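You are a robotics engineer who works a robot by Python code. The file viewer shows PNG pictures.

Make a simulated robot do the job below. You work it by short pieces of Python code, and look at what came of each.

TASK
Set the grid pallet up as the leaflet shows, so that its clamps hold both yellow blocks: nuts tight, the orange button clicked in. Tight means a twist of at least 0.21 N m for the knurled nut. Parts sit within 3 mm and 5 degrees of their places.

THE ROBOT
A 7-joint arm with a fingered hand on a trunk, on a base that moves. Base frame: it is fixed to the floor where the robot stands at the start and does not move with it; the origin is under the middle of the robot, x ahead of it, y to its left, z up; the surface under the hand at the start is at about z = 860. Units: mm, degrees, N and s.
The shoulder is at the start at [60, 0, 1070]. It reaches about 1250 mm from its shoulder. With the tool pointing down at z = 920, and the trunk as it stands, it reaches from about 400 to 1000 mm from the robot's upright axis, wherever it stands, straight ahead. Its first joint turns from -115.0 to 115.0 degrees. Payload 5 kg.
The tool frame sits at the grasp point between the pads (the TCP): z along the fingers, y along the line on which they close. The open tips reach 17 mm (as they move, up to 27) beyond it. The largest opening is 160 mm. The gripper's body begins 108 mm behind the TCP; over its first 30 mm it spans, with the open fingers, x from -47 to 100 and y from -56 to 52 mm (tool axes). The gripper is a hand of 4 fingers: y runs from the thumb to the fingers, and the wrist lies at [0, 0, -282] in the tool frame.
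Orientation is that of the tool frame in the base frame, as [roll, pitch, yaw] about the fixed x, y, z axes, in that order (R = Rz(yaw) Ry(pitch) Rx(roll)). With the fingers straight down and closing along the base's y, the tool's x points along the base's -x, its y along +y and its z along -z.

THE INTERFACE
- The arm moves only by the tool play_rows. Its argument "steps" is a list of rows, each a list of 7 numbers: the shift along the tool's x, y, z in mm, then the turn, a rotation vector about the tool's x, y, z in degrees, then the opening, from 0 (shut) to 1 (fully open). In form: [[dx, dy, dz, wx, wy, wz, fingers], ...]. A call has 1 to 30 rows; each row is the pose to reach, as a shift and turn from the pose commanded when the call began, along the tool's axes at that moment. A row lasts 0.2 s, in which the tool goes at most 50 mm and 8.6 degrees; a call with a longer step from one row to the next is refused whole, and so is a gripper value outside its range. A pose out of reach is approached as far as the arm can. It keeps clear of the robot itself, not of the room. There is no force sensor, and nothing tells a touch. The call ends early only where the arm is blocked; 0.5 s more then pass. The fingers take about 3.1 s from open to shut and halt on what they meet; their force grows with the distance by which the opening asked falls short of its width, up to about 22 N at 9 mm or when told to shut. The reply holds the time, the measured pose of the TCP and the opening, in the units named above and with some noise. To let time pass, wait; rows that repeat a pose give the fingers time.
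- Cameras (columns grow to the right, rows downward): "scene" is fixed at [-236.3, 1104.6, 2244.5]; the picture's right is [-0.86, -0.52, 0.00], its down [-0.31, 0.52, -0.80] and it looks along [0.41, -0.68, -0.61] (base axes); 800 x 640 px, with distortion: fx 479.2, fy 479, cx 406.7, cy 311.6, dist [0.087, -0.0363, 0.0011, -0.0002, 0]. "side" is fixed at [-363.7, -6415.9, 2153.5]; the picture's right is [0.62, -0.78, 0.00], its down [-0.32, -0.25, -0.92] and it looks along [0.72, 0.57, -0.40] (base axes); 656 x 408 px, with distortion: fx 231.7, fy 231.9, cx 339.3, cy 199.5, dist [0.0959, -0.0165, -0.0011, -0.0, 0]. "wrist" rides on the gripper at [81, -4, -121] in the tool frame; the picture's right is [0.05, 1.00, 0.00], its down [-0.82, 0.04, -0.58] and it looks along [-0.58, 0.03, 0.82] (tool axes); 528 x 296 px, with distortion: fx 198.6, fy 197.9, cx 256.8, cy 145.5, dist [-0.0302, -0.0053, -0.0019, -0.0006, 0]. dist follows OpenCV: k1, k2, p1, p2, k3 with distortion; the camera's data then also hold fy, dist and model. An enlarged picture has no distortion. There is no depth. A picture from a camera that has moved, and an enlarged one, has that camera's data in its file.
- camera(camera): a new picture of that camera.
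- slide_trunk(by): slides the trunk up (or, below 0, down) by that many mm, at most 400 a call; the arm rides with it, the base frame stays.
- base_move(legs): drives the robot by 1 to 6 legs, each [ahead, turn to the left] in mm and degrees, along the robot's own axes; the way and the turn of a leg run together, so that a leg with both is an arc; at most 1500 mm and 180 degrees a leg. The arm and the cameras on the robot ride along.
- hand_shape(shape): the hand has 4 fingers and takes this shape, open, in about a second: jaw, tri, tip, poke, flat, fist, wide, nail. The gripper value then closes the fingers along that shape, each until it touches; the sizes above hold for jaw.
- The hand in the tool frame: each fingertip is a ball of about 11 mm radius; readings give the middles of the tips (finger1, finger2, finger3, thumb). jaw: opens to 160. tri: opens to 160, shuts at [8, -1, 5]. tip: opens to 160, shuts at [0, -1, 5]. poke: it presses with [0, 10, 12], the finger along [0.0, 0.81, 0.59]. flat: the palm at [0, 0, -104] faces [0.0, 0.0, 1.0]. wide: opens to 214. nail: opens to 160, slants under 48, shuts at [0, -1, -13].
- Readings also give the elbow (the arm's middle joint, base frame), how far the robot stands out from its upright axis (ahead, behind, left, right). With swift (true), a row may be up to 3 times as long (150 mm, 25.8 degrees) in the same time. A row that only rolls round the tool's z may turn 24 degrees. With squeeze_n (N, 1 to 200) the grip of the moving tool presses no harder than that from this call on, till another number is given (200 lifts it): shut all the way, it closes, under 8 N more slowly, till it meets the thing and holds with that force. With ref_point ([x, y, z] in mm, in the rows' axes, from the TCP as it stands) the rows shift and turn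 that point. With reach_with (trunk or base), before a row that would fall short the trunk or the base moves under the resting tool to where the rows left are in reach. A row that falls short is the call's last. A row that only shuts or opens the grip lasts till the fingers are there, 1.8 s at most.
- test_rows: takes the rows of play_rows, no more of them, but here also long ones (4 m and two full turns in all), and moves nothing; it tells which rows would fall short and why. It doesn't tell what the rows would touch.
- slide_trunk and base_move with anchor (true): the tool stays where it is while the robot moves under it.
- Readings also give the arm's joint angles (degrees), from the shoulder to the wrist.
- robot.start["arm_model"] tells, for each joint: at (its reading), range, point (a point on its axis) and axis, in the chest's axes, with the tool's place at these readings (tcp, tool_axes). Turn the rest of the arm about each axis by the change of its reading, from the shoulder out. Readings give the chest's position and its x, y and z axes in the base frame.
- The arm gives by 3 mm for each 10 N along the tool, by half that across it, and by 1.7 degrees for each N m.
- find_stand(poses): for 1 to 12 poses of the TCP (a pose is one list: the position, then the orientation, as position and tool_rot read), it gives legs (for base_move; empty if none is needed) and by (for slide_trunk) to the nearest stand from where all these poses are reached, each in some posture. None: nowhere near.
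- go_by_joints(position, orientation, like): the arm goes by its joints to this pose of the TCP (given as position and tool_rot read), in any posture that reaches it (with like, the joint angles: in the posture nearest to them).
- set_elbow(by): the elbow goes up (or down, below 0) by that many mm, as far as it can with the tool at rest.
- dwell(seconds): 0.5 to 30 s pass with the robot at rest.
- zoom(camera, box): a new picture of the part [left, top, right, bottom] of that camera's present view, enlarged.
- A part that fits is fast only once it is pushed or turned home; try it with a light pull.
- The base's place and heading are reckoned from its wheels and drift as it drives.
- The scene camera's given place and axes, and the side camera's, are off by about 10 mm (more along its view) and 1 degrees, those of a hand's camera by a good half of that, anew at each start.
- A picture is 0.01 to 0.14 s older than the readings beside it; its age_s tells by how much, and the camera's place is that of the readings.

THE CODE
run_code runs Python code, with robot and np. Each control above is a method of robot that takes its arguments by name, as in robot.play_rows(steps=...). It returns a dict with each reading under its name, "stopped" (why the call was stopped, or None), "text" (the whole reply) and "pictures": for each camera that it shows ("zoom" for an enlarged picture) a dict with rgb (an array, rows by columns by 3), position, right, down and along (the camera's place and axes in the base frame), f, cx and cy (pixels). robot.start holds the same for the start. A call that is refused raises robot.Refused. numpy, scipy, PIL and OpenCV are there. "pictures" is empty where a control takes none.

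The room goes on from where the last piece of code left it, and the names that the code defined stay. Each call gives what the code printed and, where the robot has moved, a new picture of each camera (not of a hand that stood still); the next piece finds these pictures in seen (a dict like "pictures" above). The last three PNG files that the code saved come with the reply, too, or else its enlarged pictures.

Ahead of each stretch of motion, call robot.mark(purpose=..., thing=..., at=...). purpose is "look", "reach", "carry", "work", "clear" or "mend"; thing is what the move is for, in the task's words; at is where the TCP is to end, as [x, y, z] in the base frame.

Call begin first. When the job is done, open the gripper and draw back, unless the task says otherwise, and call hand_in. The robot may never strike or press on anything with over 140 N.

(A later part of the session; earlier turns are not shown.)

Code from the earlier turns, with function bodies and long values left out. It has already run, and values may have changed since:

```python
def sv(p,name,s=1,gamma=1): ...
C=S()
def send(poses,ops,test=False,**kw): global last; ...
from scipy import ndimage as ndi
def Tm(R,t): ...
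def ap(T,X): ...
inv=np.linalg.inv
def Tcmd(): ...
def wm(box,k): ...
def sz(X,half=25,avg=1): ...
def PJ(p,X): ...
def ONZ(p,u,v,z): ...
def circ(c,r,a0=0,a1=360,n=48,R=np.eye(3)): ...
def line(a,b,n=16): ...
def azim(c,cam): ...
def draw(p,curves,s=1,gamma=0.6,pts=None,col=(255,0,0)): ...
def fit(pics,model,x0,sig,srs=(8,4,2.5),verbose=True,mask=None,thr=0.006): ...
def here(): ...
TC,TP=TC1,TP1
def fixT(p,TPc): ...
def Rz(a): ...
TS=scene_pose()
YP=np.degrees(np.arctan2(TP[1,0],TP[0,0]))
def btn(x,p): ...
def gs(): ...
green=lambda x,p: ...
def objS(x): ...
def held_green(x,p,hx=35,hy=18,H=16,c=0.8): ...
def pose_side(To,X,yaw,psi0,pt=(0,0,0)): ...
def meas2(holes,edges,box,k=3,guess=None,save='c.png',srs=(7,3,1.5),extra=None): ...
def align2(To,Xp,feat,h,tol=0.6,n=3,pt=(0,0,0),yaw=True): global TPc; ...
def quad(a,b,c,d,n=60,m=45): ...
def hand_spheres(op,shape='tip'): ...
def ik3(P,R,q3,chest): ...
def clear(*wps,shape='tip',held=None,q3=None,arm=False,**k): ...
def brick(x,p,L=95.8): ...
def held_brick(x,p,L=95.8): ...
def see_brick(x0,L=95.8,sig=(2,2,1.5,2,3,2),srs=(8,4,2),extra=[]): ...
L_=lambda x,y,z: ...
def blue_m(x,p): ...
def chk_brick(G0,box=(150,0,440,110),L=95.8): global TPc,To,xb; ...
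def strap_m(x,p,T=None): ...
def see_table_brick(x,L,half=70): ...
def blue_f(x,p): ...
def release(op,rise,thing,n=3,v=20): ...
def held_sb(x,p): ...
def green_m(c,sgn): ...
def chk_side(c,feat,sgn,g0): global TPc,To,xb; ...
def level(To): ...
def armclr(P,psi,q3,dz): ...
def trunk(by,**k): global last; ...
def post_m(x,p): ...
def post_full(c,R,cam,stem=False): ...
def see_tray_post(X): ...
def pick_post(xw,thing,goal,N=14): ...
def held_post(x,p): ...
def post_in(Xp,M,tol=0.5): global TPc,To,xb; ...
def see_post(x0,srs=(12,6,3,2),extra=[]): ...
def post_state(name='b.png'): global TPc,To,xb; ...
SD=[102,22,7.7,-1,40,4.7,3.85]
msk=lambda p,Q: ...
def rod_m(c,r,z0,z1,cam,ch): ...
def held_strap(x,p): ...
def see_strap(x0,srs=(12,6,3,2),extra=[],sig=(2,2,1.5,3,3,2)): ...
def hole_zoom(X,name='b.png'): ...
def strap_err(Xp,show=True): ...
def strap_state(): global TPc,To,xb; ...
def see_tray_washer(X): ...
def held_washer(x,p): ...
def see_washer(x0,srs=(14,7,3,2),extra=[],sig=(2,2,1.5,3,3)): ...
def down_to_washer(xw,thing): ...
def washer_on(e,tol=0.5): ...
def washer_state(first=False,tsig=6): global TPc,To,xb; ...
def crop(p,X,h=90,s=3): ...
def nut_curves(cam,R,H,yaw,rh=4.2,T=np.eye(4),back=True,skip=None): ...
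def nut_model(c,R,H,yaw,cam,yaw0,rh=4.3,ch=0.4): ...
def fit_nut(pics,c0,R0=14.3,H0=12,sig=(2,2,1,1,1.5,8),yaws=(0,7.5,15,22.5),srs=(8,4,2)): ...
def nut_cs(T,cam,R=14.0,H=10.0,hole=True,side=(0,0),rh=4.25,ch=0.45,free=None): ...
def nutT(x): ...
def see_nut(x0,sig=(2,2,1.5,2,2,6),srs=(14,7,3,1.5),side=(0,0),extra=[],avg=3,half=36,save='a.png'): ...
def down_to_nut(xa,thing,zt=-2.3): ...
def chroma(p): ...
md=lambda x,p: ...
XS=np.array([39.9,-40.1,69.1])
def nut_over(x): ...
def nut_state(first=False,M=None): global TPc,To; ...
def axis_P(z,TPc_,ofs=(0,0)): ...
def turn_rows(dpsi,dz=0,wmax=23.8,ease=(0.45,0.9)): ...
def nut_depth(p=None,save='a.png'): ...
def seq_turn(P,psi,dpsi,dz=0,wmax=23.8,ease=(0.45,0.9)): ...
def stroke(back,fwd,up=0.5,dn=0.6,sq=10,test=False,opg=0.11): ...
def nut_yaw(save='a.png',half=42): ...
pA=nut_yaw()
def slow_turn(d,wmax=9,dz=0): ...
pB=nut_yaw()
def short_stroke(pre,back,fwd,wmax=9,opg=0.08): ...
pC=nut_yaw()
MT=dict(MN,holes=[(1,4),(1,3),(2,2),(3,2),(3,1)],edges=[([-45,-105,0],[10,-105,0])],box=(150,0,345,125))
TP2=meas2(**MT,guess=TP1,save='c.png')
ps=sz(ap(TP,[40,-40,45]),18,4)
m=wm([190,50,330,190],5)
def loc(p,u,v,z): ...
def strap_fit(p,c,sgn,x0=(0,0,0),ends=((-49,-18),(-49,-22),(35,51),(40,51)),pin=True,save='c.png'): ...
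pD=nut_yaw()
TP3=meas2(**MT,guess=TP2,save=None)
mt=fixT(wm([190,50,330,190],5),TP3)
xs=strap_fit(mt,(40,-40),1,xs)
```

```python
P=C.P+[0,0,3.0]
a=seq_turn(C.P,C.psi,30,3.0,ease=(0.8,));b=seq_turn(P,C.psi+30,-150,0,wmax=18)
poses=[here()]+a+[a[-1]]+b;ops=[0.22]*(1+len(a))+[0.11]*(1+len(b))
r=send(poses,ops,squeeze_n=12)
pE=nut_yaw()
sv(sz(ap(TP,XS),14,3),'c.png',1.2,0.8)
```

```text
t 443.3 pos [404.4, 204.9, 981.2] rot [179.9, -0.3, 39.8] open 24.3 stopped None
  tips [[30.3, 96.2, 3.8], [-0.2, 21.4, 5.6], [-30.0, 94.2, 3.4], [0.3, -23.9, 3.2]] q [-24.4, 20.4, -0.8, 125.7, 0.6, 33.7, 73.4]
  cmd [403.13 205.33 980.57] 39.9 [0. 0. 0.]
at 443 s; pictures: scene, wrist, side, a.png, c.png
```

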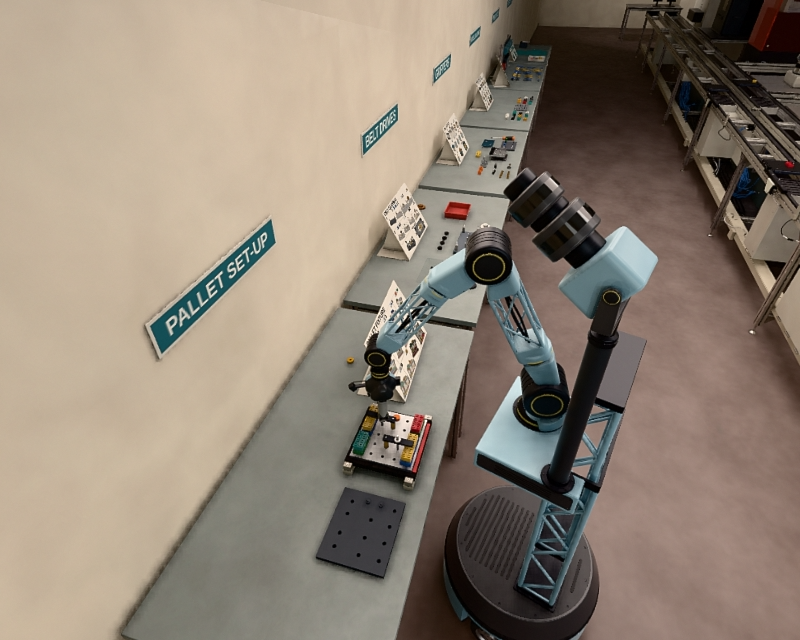

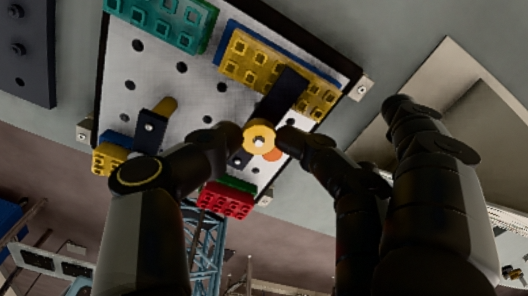

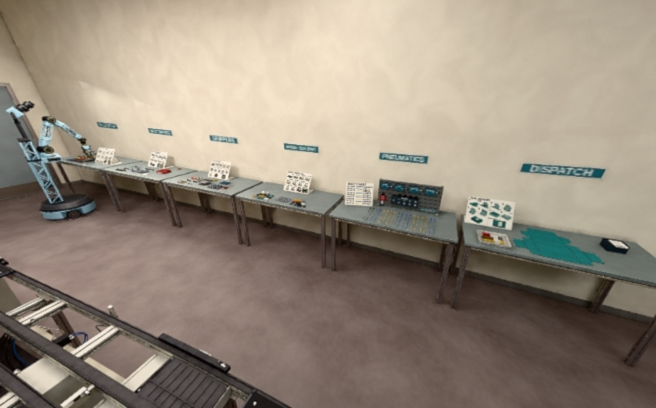

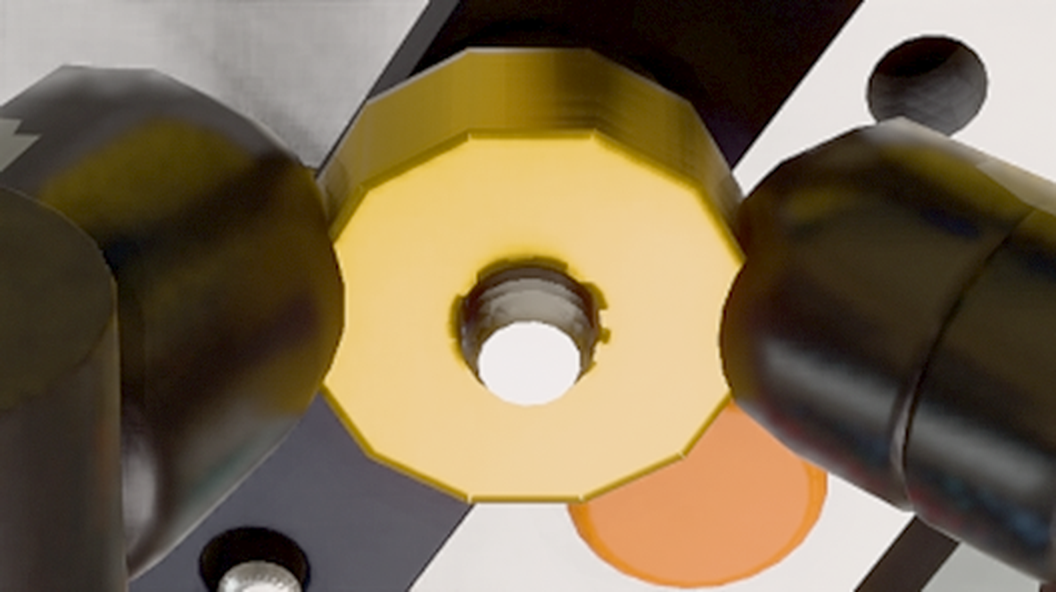

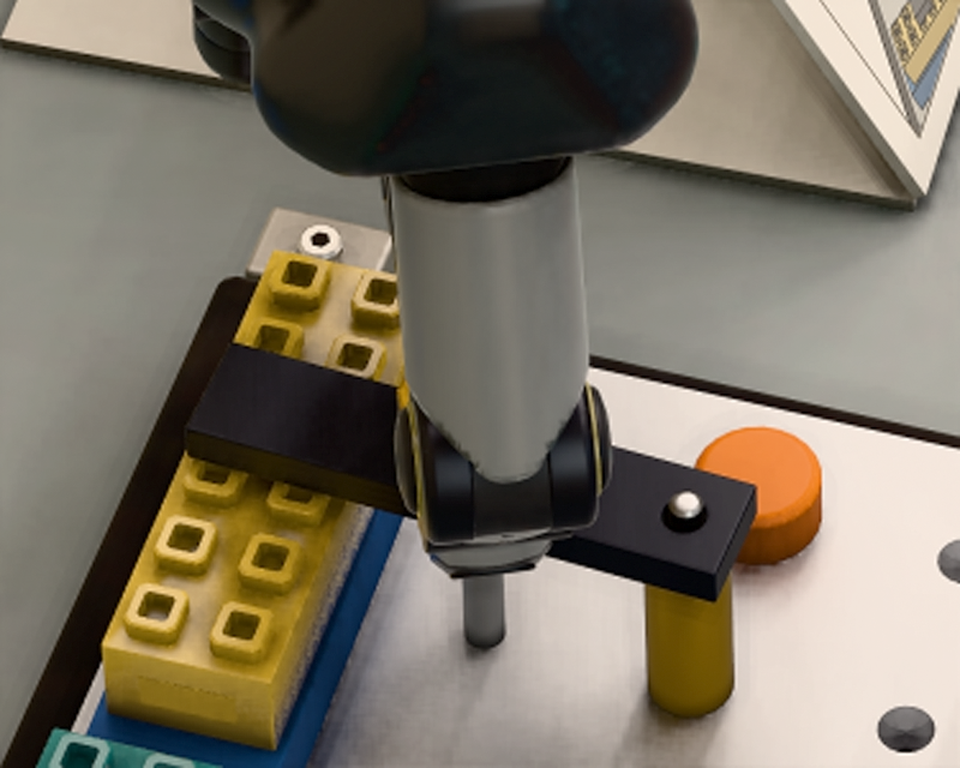

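```python
def nut_adv(wt,ztip,d0=3.5,save=None,uv=None):
    g=wt['rgb'].astype(float);s=(g.max(2)-g.min(2))/(g.max(2)+10);u,v=PJ(wt,np.array([[0,0,ztip]]))[0] if uv is None else uv
    lab,n=ndi.label(ndi.binary_opening((s<0.22)&(g.min(2)>70),iterations=3));yy,xx=np.mgrid[:g.shape[0],:g.shape[1]]
    X=ONZ(wt,u,v+2,ztip)
    x=fit([wt],lambda x,p:[circ([x[0],x[1],ztip],3.02,0,360,36)],X[:2],[2,2],srs=(10,5,3,1.5),verbose=False)
    pc=chroma(wt)
    def md(y,p):
        T=nutT([x[0],x[1],ztip+y[0],0,0,y[1]]);cs=[]
        for k in range(12):
            a0=np.radians(30*k);a1=a0+np.pi/6;A=np.array([np.cos(a0),np.sin(a0),0]);B=np.array([np.cos(a1),np.sin(a1),0])
            m=abs((30*k+15+y0+180)%360-180)
            seg=lambda r,z:line(r*(0.9*A+0.1*B)+[0,0,z],r*(0.1*A+0.9*B)+[0,0,z],10)
            if m<40: cs.append(ap(T,seg(y[2],-9.2)))
            if m>140: cs.append(ap(T,seg(y[2],-0.3)))
        return cs
    best=None
    for y0 in (0,7.5,15,22.5):
        y=fit([pc],md,[d0,y0,13.95],[1.5,8,0.3],srs=(7,4,2,1.5),verbose=False)
        Q=np.vstack([PJ(wt,line(cu[0],cu[-1],60)) for cu in md(y,wt)]);r_=np.sum(np.minimum(np.linalg.norm(fit.obs[0][:,None]-Q[None],axis=2).min(1),1.0)-1)/len(md(y,wt))/10
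        if best is None or r_<best[0]: best=(r_,y,md(y,wt))
    y=best[1]
    if save: sv(draw(wt,best[2]+[circ([x[0],x[1],ztip],3.02,0,360,24)],2,0.6),save)
    print('axis',x,'tip above %.2f yaw %.1f R %.2f res %.2f'%(y[0],y[1]%30,y[2],best[0]));return y
for p,zt in ((pA,-3.6),(pB,-3.6),(pC,-3.8),(pD,-3.8)): nut_adv(p,zt,save='b.png')
nut_adv(pE,-1.0,save='a.png')
```

```text
axis [ 0.01 -0.31] tip above 3.05 yaw 15.6 R 14.01 res -0.71
axis [ 0.13 -0.31] tip above 3.19 yaw 16.7 R 14.03 res -0.60
axis [ 0.13 -0.28] tip above 3.42 yaw 16.8 R 14.02 res -0.68
axis [ 0.04 -0.22] tip above 3.61 yaw 17.8 R 13.99 res -0.70
axis [-0.71  0.07] tip above 3.89 yaw 18.0 R 14.04 res -0.64
at 443 s; pictures: b.png, a.png
```

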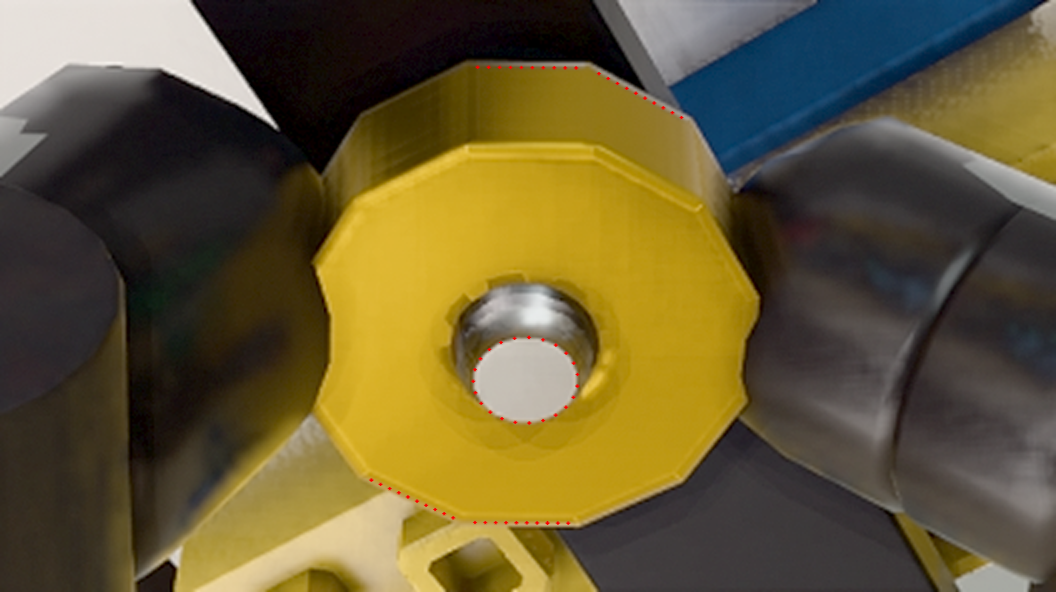

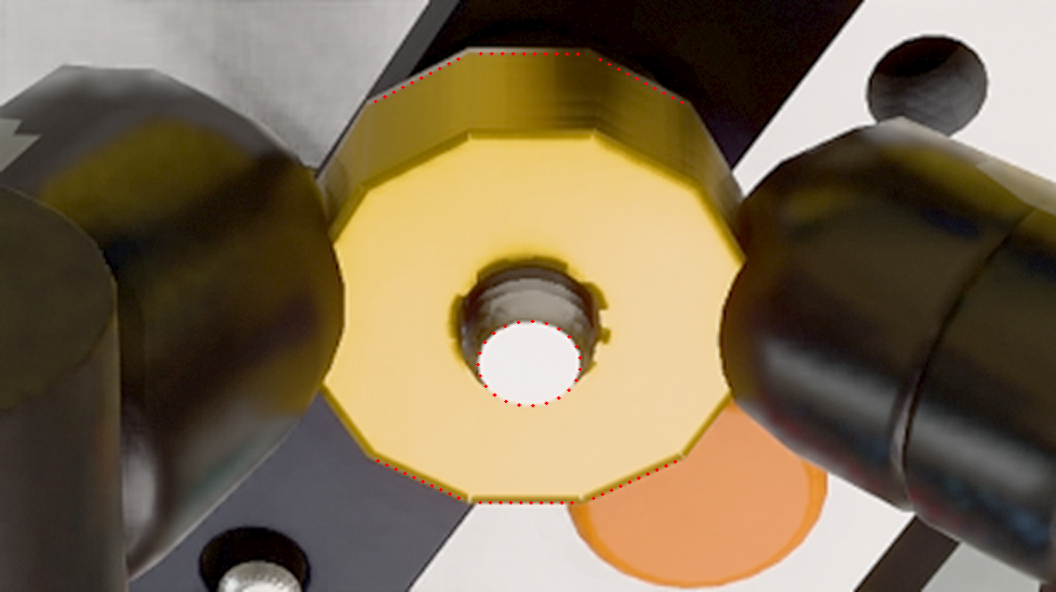

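```python
b=seq_turn(C.P,C.psi,-100,0,wmax=16);r=send(b,[0.11]*len(b))
pF=nut_yaw();nut_adv(pF,-0.8,4.3)
sv(sz(ap(TP,XS),14,3),'c.png',1.2,0.8)
```

```text
t 445.3 pos [404.1, 204.5, 981.3] rot [179.9, 0.0, -60.5] open 24.2 stopped None
  tips [[30.3, 96.2, 3.8], [-0.2, 21.4, 5.6], [-30.0, 94.2, 3.4], [0.2, -23.5, 2.5]] q [-45.4, 22.3, -25.2, 125.6, 16.3, 35.3, 159.0]
  cmd [403.13 205.33 980.57] -60.1 [0. 0. 0.]
axis [-0.02  0.16] tip above 4.35 yaw 18.9 R 14.02 res -0.77
at 445 s; pictures: scene, wrist, side, a.png, c.png
```

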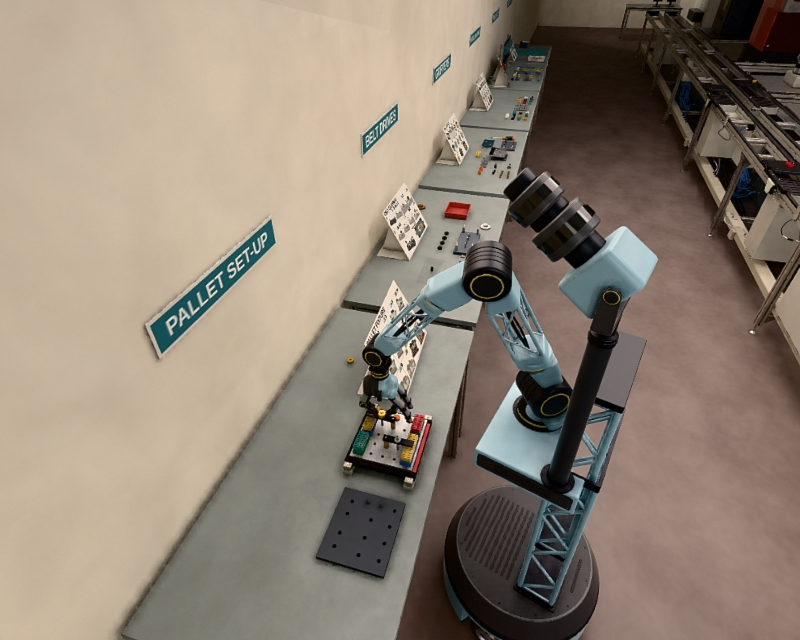

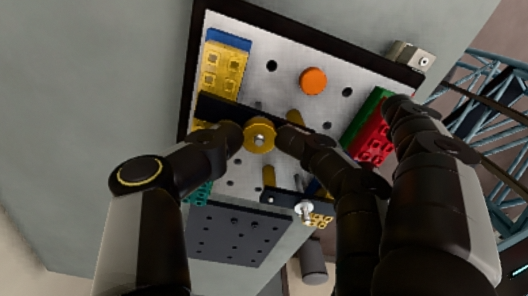

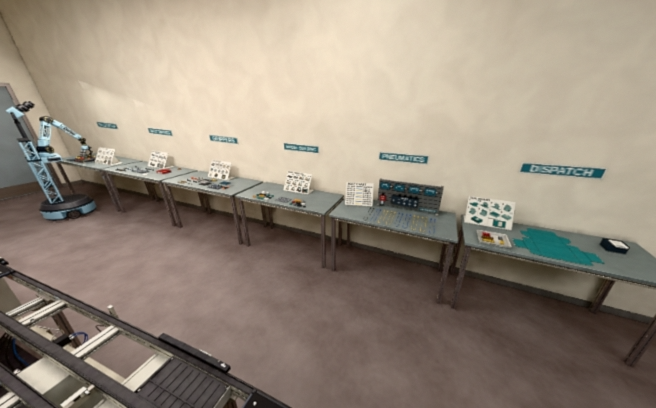

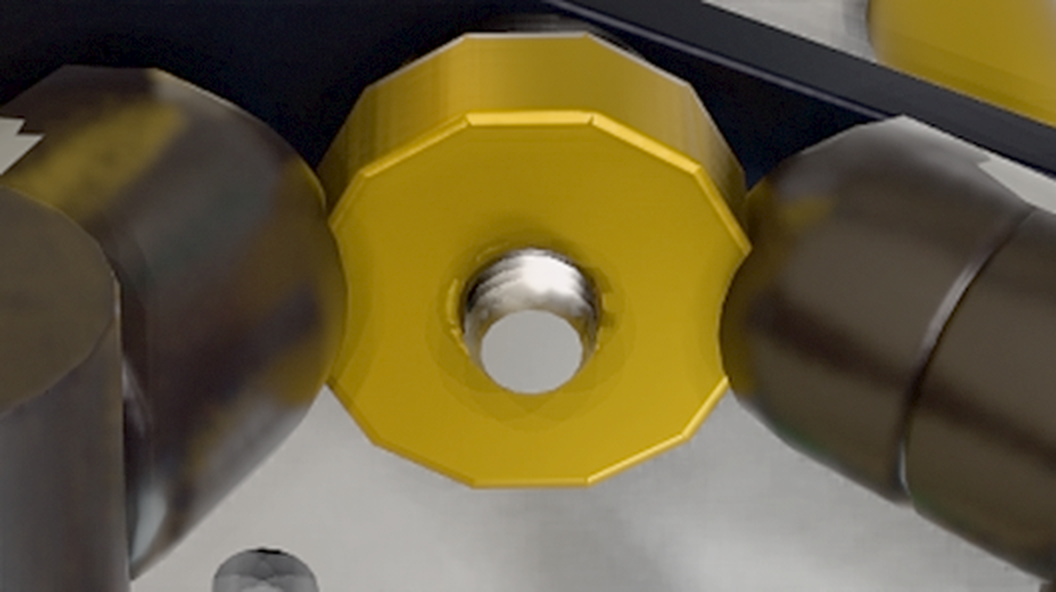

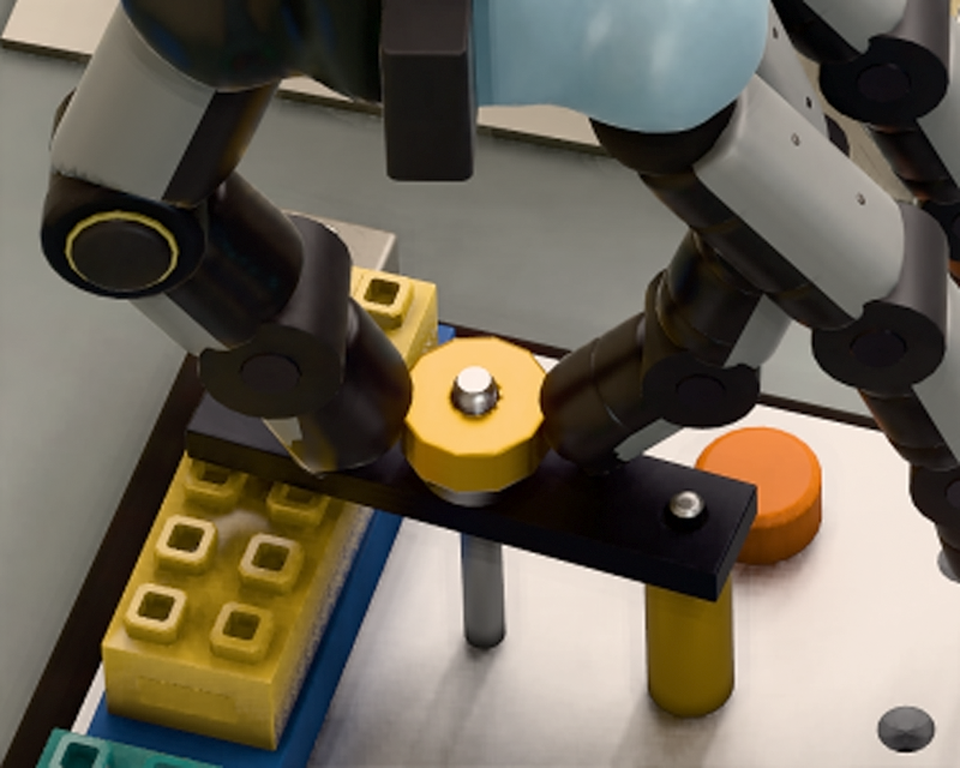

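```python
p1=sz(L_(-40,40,58),8,5);p3=sz(L_(40,-40,58),8,5)
cam=TS[:3,3]
def md(x,p):
    c=np.array([x[0],x[1],0]);a=azim(L_(-40,40,58),cam)
    return [circ(c+[0,0,TP[2,3]+69.2],3.02,0,360,24),circ(c+[0,0,TP[2,3]+x[2]],10.5,a-150,a+150,50),circ(c+[0,0,TP[2,3]+x[2]-x[3]],10.5,a-50,a+50,20)]
x=fit([p1],md,[*L_(-40,40,0)[:2],51.5,4],[2,2,2,.5],srs=(6,3,1.5))
im1=draw(p1,md(x,p1),3,0.7);u,v=(PJ(p1,np.array([L_(-40,40,58)]))[0]*3).astype(int);im1=im1[v-300:v+300,u-260:u+260]
def md3(x,p):
    c=np.array([x[0],x[1],0]);a=azim(L_(40,-40,58),cam)
    return [circ(c+[0,0,TP[2,3]+69.2],3.02,0,360,24),circ(c+[0,0,TP[2,3]+x[2]],13.7,a+130,a+230,30),circ(c+[0,0,TP[2,3]+x[3]],13.7,a-40,a+40,20),circ(c+[0,0,TP[2,3]+x[4]],10.5,a-35,a+35,14)]
x3=fit([p3],md3,[*L_(40,-40,0)[:2],64.7,54.7,47.5],[2,2,2,2,2],srs=(5,3,1.5))
im3=draw(p3,md3(x3,p3),3,0.6);u,v=(PJ(p3,np.array([L_(40,-40,58)]))[0]*3).astype(int);im3=im3[v-300:v+300,u-260:u+260]
sv(np.hstack([im1,im3]),'a.png')
```

```text
fit [305.72 261.28  50.49   4.05] sd [0.07 0.09 0.16 0.13] n 92 / 94 med px 0.28
fit [404.05 205.43  64.85  54.85  47.33] sd [0.07 0.08 0.13 0.14 0.15] n 88 / 88 med px 0.25
at 445 s; pictures: a.png
```

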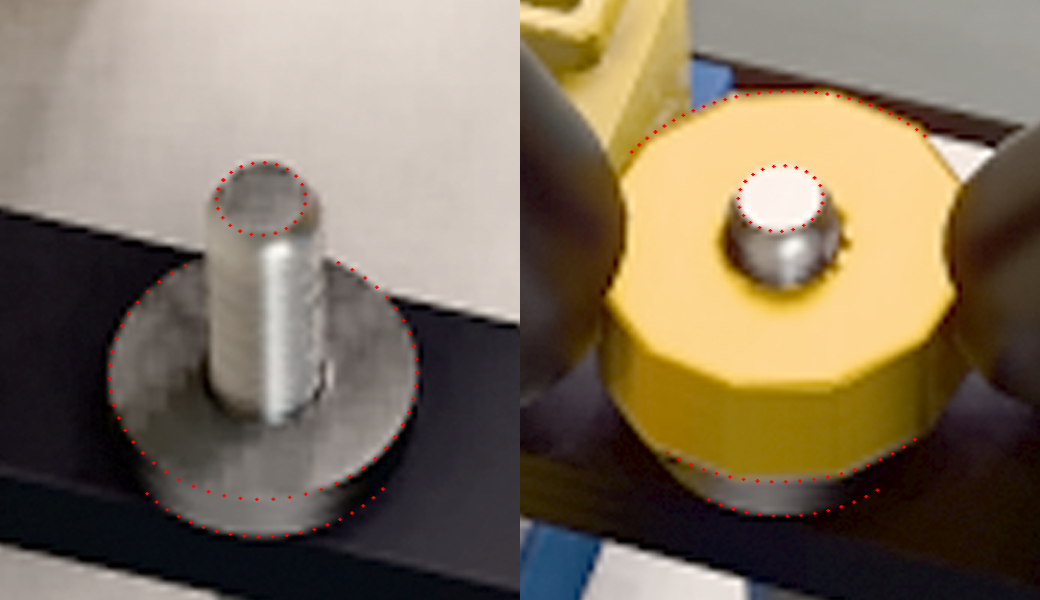

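```python
P=C.P+[0,0,-0.3]
a=seq_turn(C.P,C.psi,272,-0.3);b=seq_turn(P,C.psi+272,-172,0,wmax=16)
poses=[here()]+a+[a[-1]]+b;ops=[0.235]*(1+len(a))+[0.11]*(1+len(b));print(len(poses))
r=send(poses,ops,squeeze_n=12)
pG=nut_yaw();nut_adv(pG,-1.2,4.8)
sv(sz(ap(TP,XS),14,3),'c.png',1.2,0.8)
```

```text
28
t 453.4 pos [404.2, 204.9, 981.5] rot [179.9, -0.2, 39.8] open 23.6 stopped None
  tips [[29.9, 101.3, 3.1], [-0.1, 22.1, 5.8], [-29.6, 101.0, 3.5], [0.1, -24.1, 3.8]] q [-25.1, 20.3, -1.5, 125.8, 0.8, 33.6, 73.3]
  cmd [403.13 205.33 980.27] 39.9 [0. 0. 0.]
axis [-0.14  0.24] tip above 4.34 yaw 8.1 R 13.96 res -0.62
at 453 s; pictures: scene, wrist, side, a.png, c.png
```

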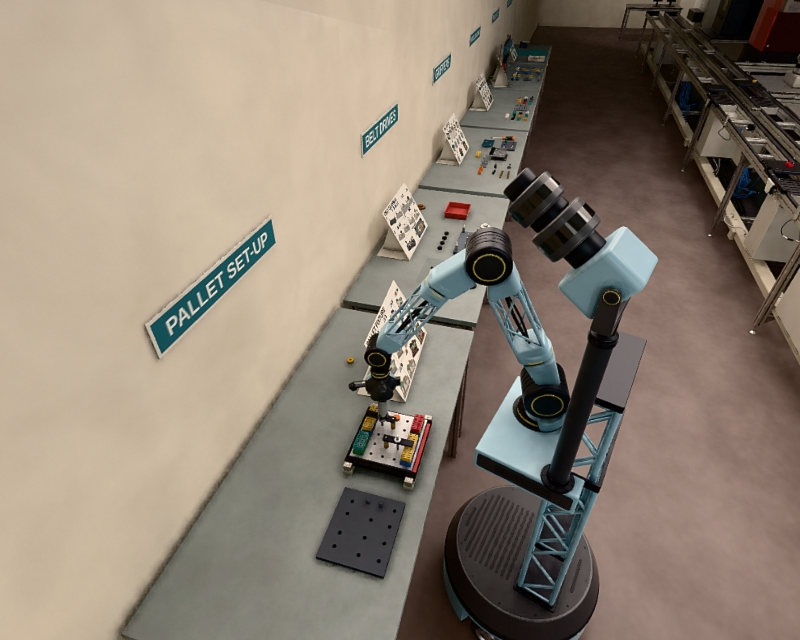

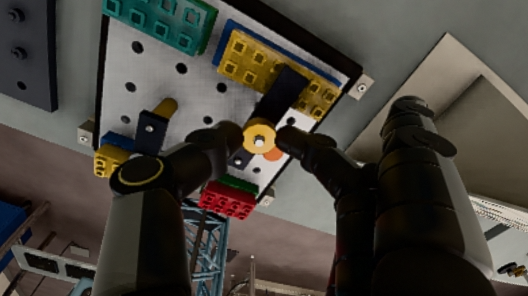

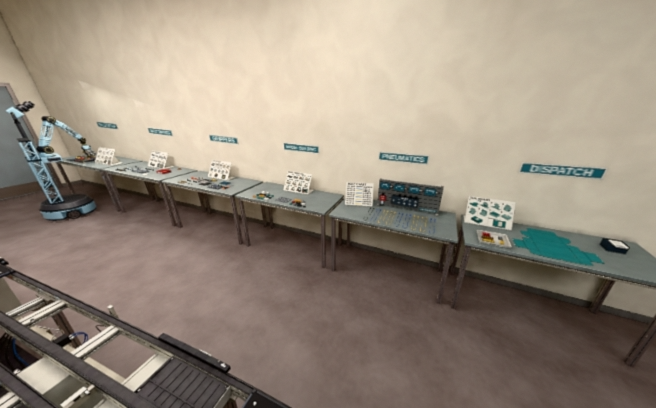

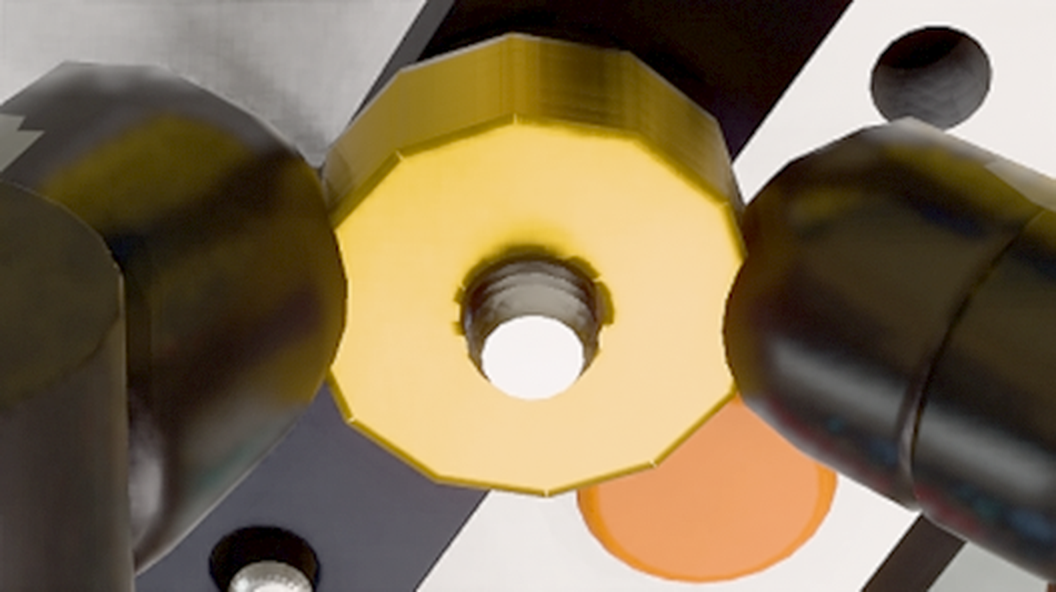

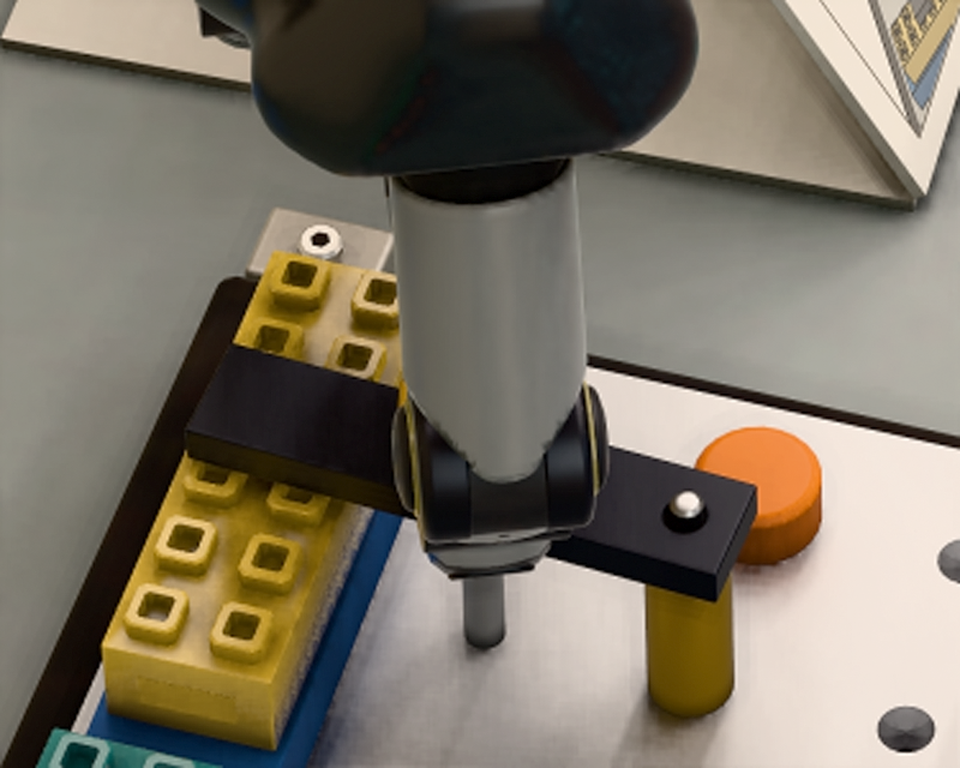

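```python
P=C.P+[0,0,-3.4];z3=np.zeros(3)
poses=[here(),(C.P+[0,0,-1.7],36.0,z3),(P,33.0,z3),(P,33.0,z3)]
r=send(poses,[0.22,0.22,0.22,0.0],squeeze_n=200)
M40=dict(holes=[(3,1),(3,0),(2,0),(3,2),(3,4)],edges=[([105,-100,0],[105,-88,0]),([90,-105,0],[30,-105,0])],box=(110,20,355,150),k=4)
TQ0=meas2(**M40,guess=TP3@Tm(np.eye(3),[0,0,0.3]),save='c.png')
def hand_yaw(TQ):
    R=(inv(TQ)@Tcmd())[:3,:3];return np.degrees(np.arctan2(R[1,0],R[0,0]))+YP
print('TCP in pallet frame',ap(inv(TQ0),C.P),'true psi',hand_yaw(TQ0))
pH=nut_yaw();y=nut_adv(pH,-4.6,4.5);print('nut yaw in room',(hand_yaw(TQ0)+y[1])%30)
```

```text
t 457.3 pos [404.4, 205.8, 978.2] rot [179.7, -0.1, 33.2] open 23.5 stopped None
  tips [[30.4, 97.0, 4.0], [0.9, 21.9, 5.3], [-30.4, 97.9, 2.3], [-0.2, -22.8, 4.0]] q [-26.6, 20.8, -3.2, 125.8, 1.6, 33.3, 79.2]
  cmd [403.13 205.33 976.87] 33.0 [0. 0. 0.]
fit [-0.19  0.35  0.42  0.27  0.13 -0.03] sd [0.04 0.04 0.12 0.08 0.16 0.03] n 172 / 172 med px 0.23
TCP in pallet frame [ 40.37 -39.87  64.29] true psi 33.077617490131885
axis [-0.66  0.25] tip above 4.53 yaw 14.9 R 14.08 res -0.61
nut yaw in room 17.9575940783404
at 457 s; pictures: scene, wrist, side, c.png, a.png
```

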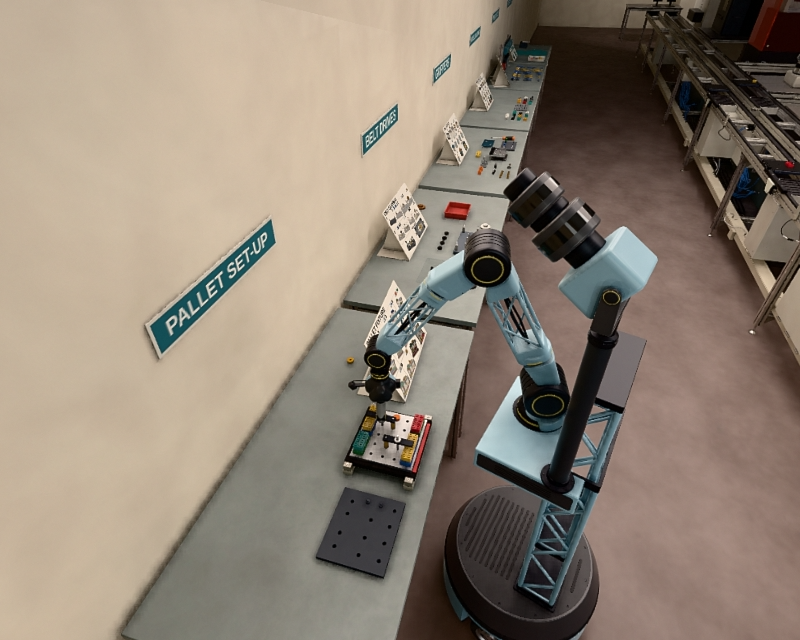

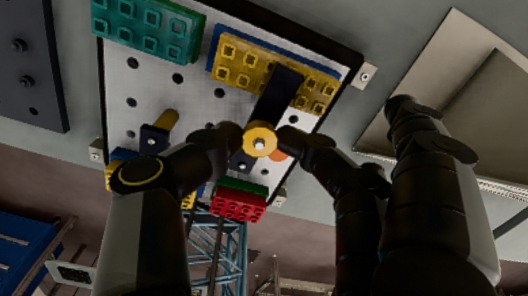

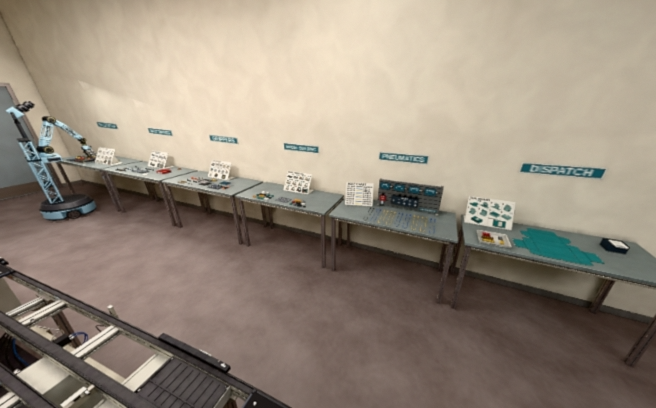

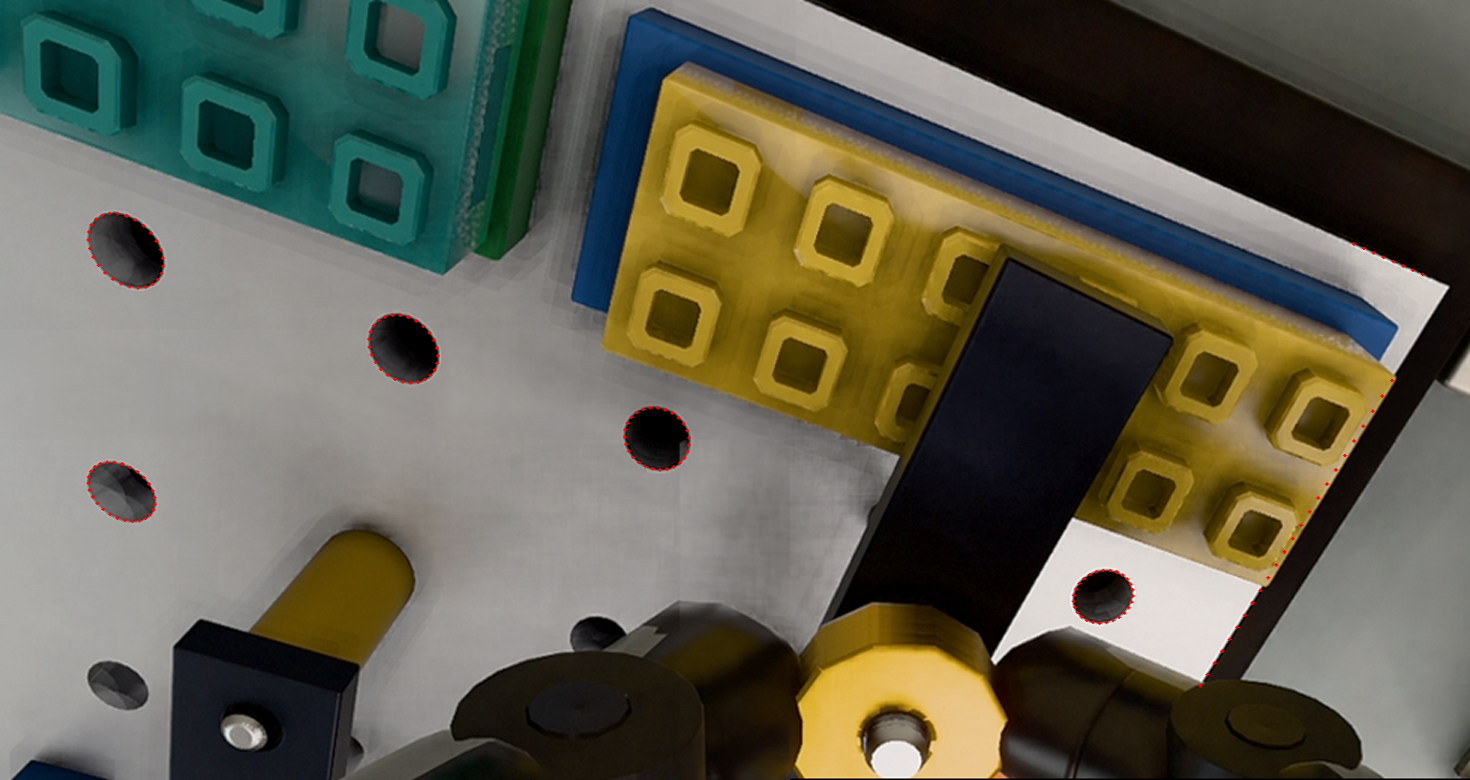

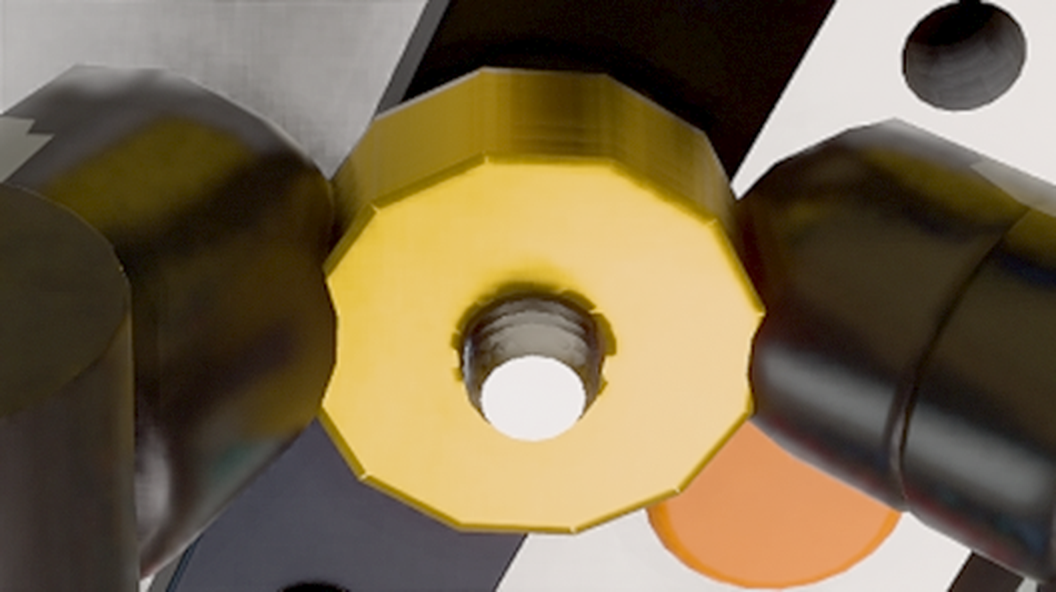

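```python
M40=dict(holes=[(3,1),(3,0),(2,0),(3,2),(3,4)],edges=[],box=(110,20,330,150),k=4)
def twist(d,M,zt,TQ,wmax=5):
    r=slow_turn(d,wmax=wmax)
    TQ=meas2(**M,guess=TQ,save=None)
    p=nut_yaw();y=nut_adv(p,zt,4.5)
    rd=(r['tool_rot'][2]-C.psi+180)%360-180
    print('>> cmd %.1f  reading-cmd %+.2f  true-cmd %+.2f  nut in hand %.1f  nut in room %.1f'%(C.psi,rd,(hand_yaw(TQ)-C.psi+180)%360-180,y[1]%30,(hand_yaw(TQ)+y[1])%30));return TQ
TQ1=twist(12,M40,-4.6,TQ0)
```

```text
t 458.5 pos [404.6, 206.0, 978.6] rot [179.9, -0.1, 21.4] open 23.3 stopped None
  tips [[30.5, 94.1, 5.3], [0.9, 21.9, 5.3], [-30.3, 94.6, 5.4], [-0.2, -22.8, 4.0]] q [-29.0, 20.9, -6.0, 125.7, 3.6, 33.5, 89.1]
  cmd [403.13 205.33 976.87] 21.0 [0. 0. 0.]
fit [ 0.14  0.11 -0.55 -0.04 -0.01 -0.46] sd [0.06 0.04 0.15 0.1  0.16 0.05] n 140 / 140 med px 0.01
axis [-0.67  0.34] tip above 4.55 yaw 22.0 R 14.04 res -0.65
>> cmd 21.0  reading-cmd +0.40  true-cmd +0.54  nut in hand 22.0  nut in room 13.6
at 458 s; pictures: scene, wrist, side, a.png
```

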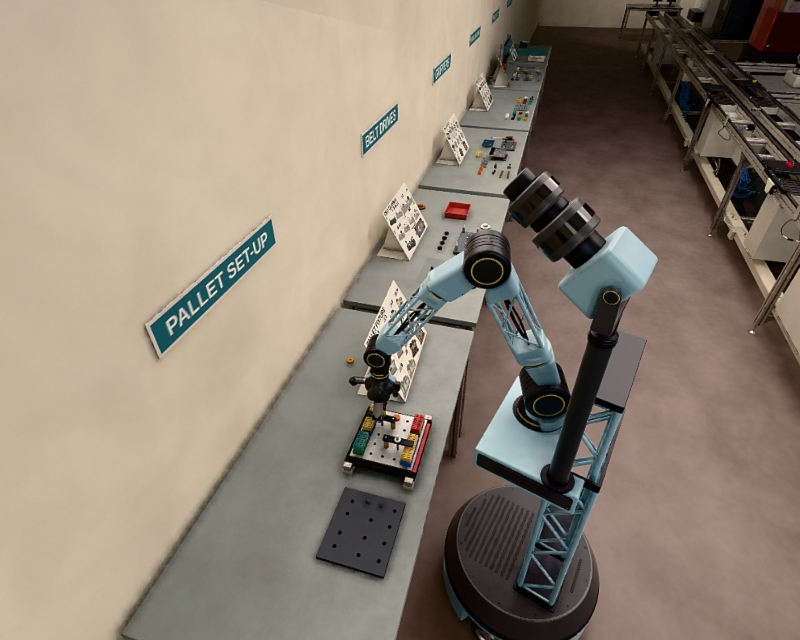

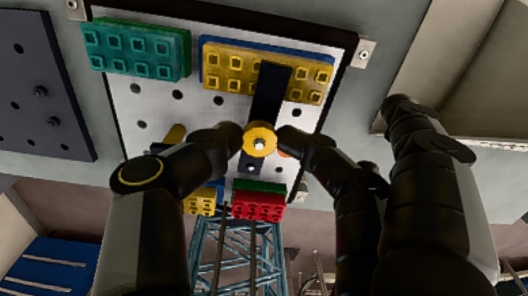

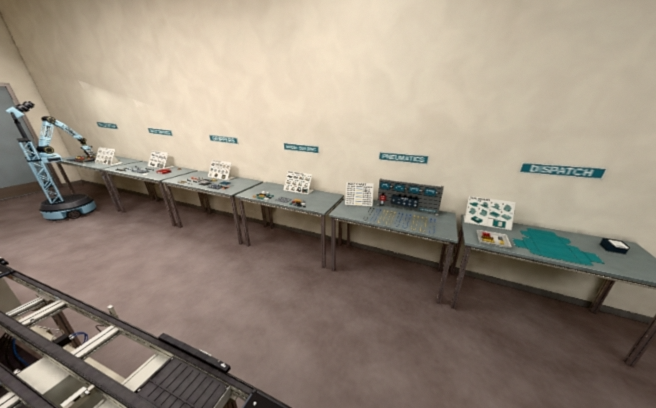

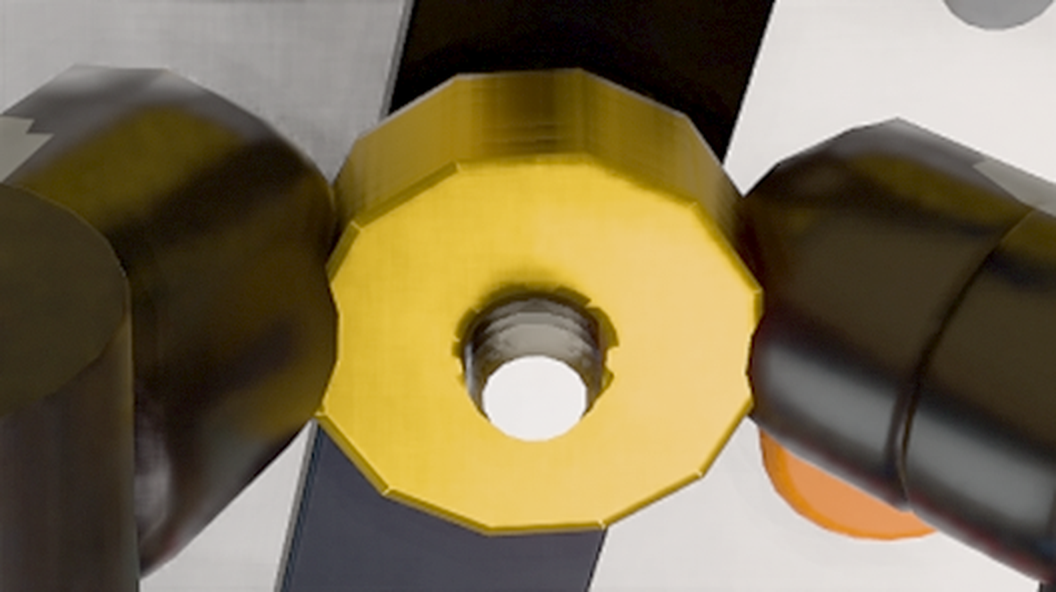

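```python
TQ2=twist(8,M40,-4.6,TQ1,wmax=5)
```

```text
t 459.4 pos [404.4, 205.8, 978.6] rot [179.7, -0.1, 13.5] open 23.3 stopped None
  tips [[30.5, 94.1, 5.3], [0.9, 21.9, 5.3], [-30.3, 94.6, 5.4], [-0.2, -22.8, 4.0]] q [-30.9, 21.0, -8.1, 125.7, 4.6, 33.6, 96.1]
  cmd [403.13 205.33 976.87] 13.0 [0. 0. 0.]
fit [ 0.25  0.41  0.18  0.19 -0.   -0.09] sd [0.06 0.05 0.16 0.1  0.16 0.05] n 140 / 140 med px 0.01
axis [-0.42  0.35] tip above 4.47 yaw 24.9 R 14.13 res -0.59
>> cmd 13.0  reading-cmd +0.50  true-cmd +0.63  nut in hand 24.9  nut in room 8.5
at 459 s; pictures: scene, wrist, side, a.png
```

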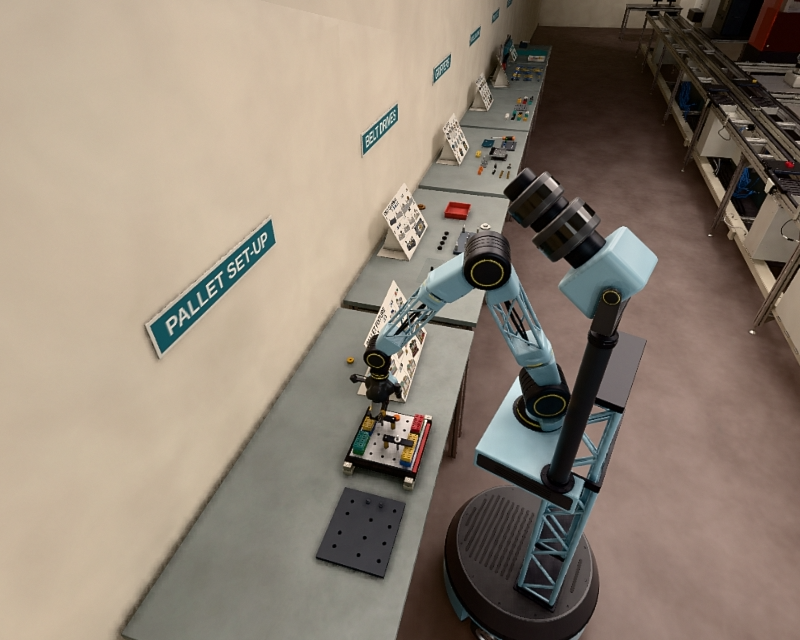

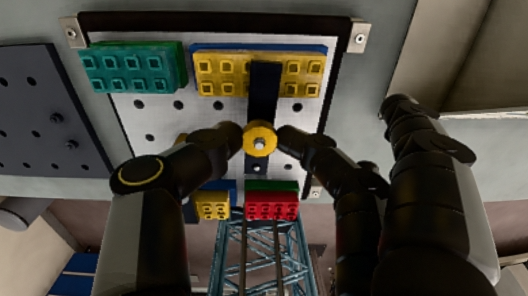

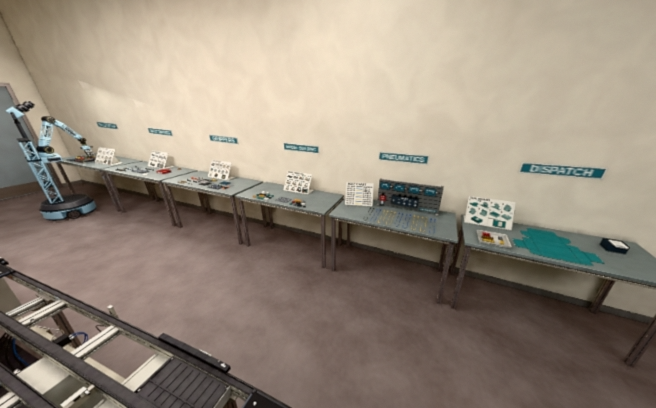

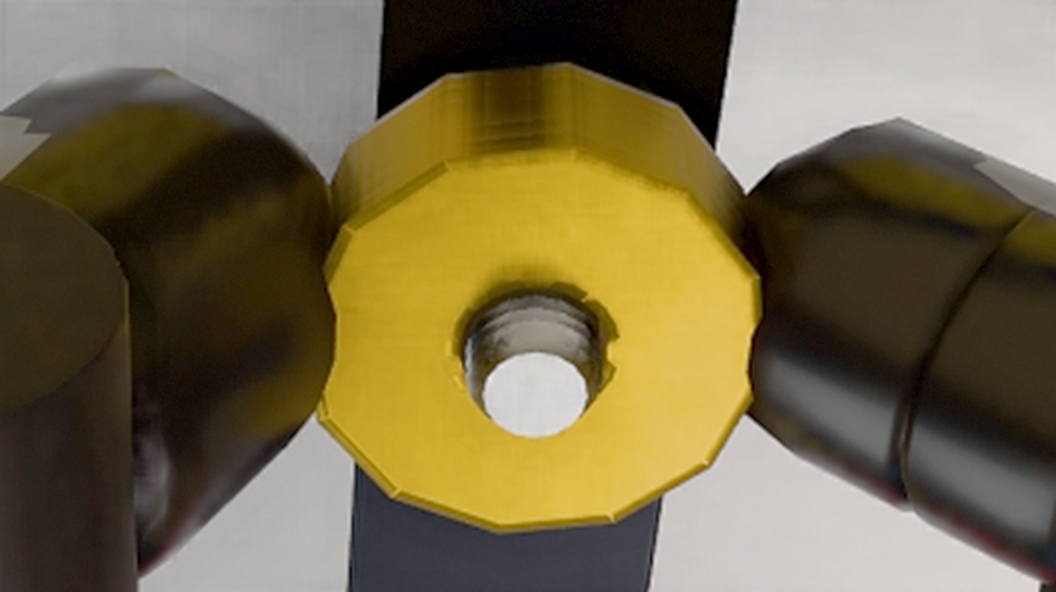

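```python
TQ3=twist(13,dict(M40,holes=[(3,1),(3,0),(2,0),(3,2),(3,4)],box=(120,40,330,175)),-4.6,TQ2,wmax=5)
```

```text
t 460.4 pos [408.3, 205.5, 977.8] rot [-179.9, -0.4, 0.5] open 22.6 stopped None
  tips [[30.5, 94.1, 5.3], [0.9, 21.9, 5.3], [-30.3, 94.6, 5.4], [-0.2, -22.8, 4.0]] q [-33.3, 21.2, -11.1, 125.6, 6.9, 33.4, 106.8]
  cmd [403.13 205.33 976.87] 0.0 [0. 0. 0.]
fit [-0.83  0.14 -0.96  0.11  0.04  1.06] sd [0.15 0.14 0.35 0.18 0.22 0.09] n 115 / 140 med px 0.35
axis [-0.44 -0.33] tip above 4.54 yaw 14.8 R 14.00 res -0.14
>> cmd 0.0  reading-cmd +0.50  true-cmd -0.43  nut in hand 14.8  nut in room 14.4
at 460 s; pictures: scene, wrist, side, a.png
```

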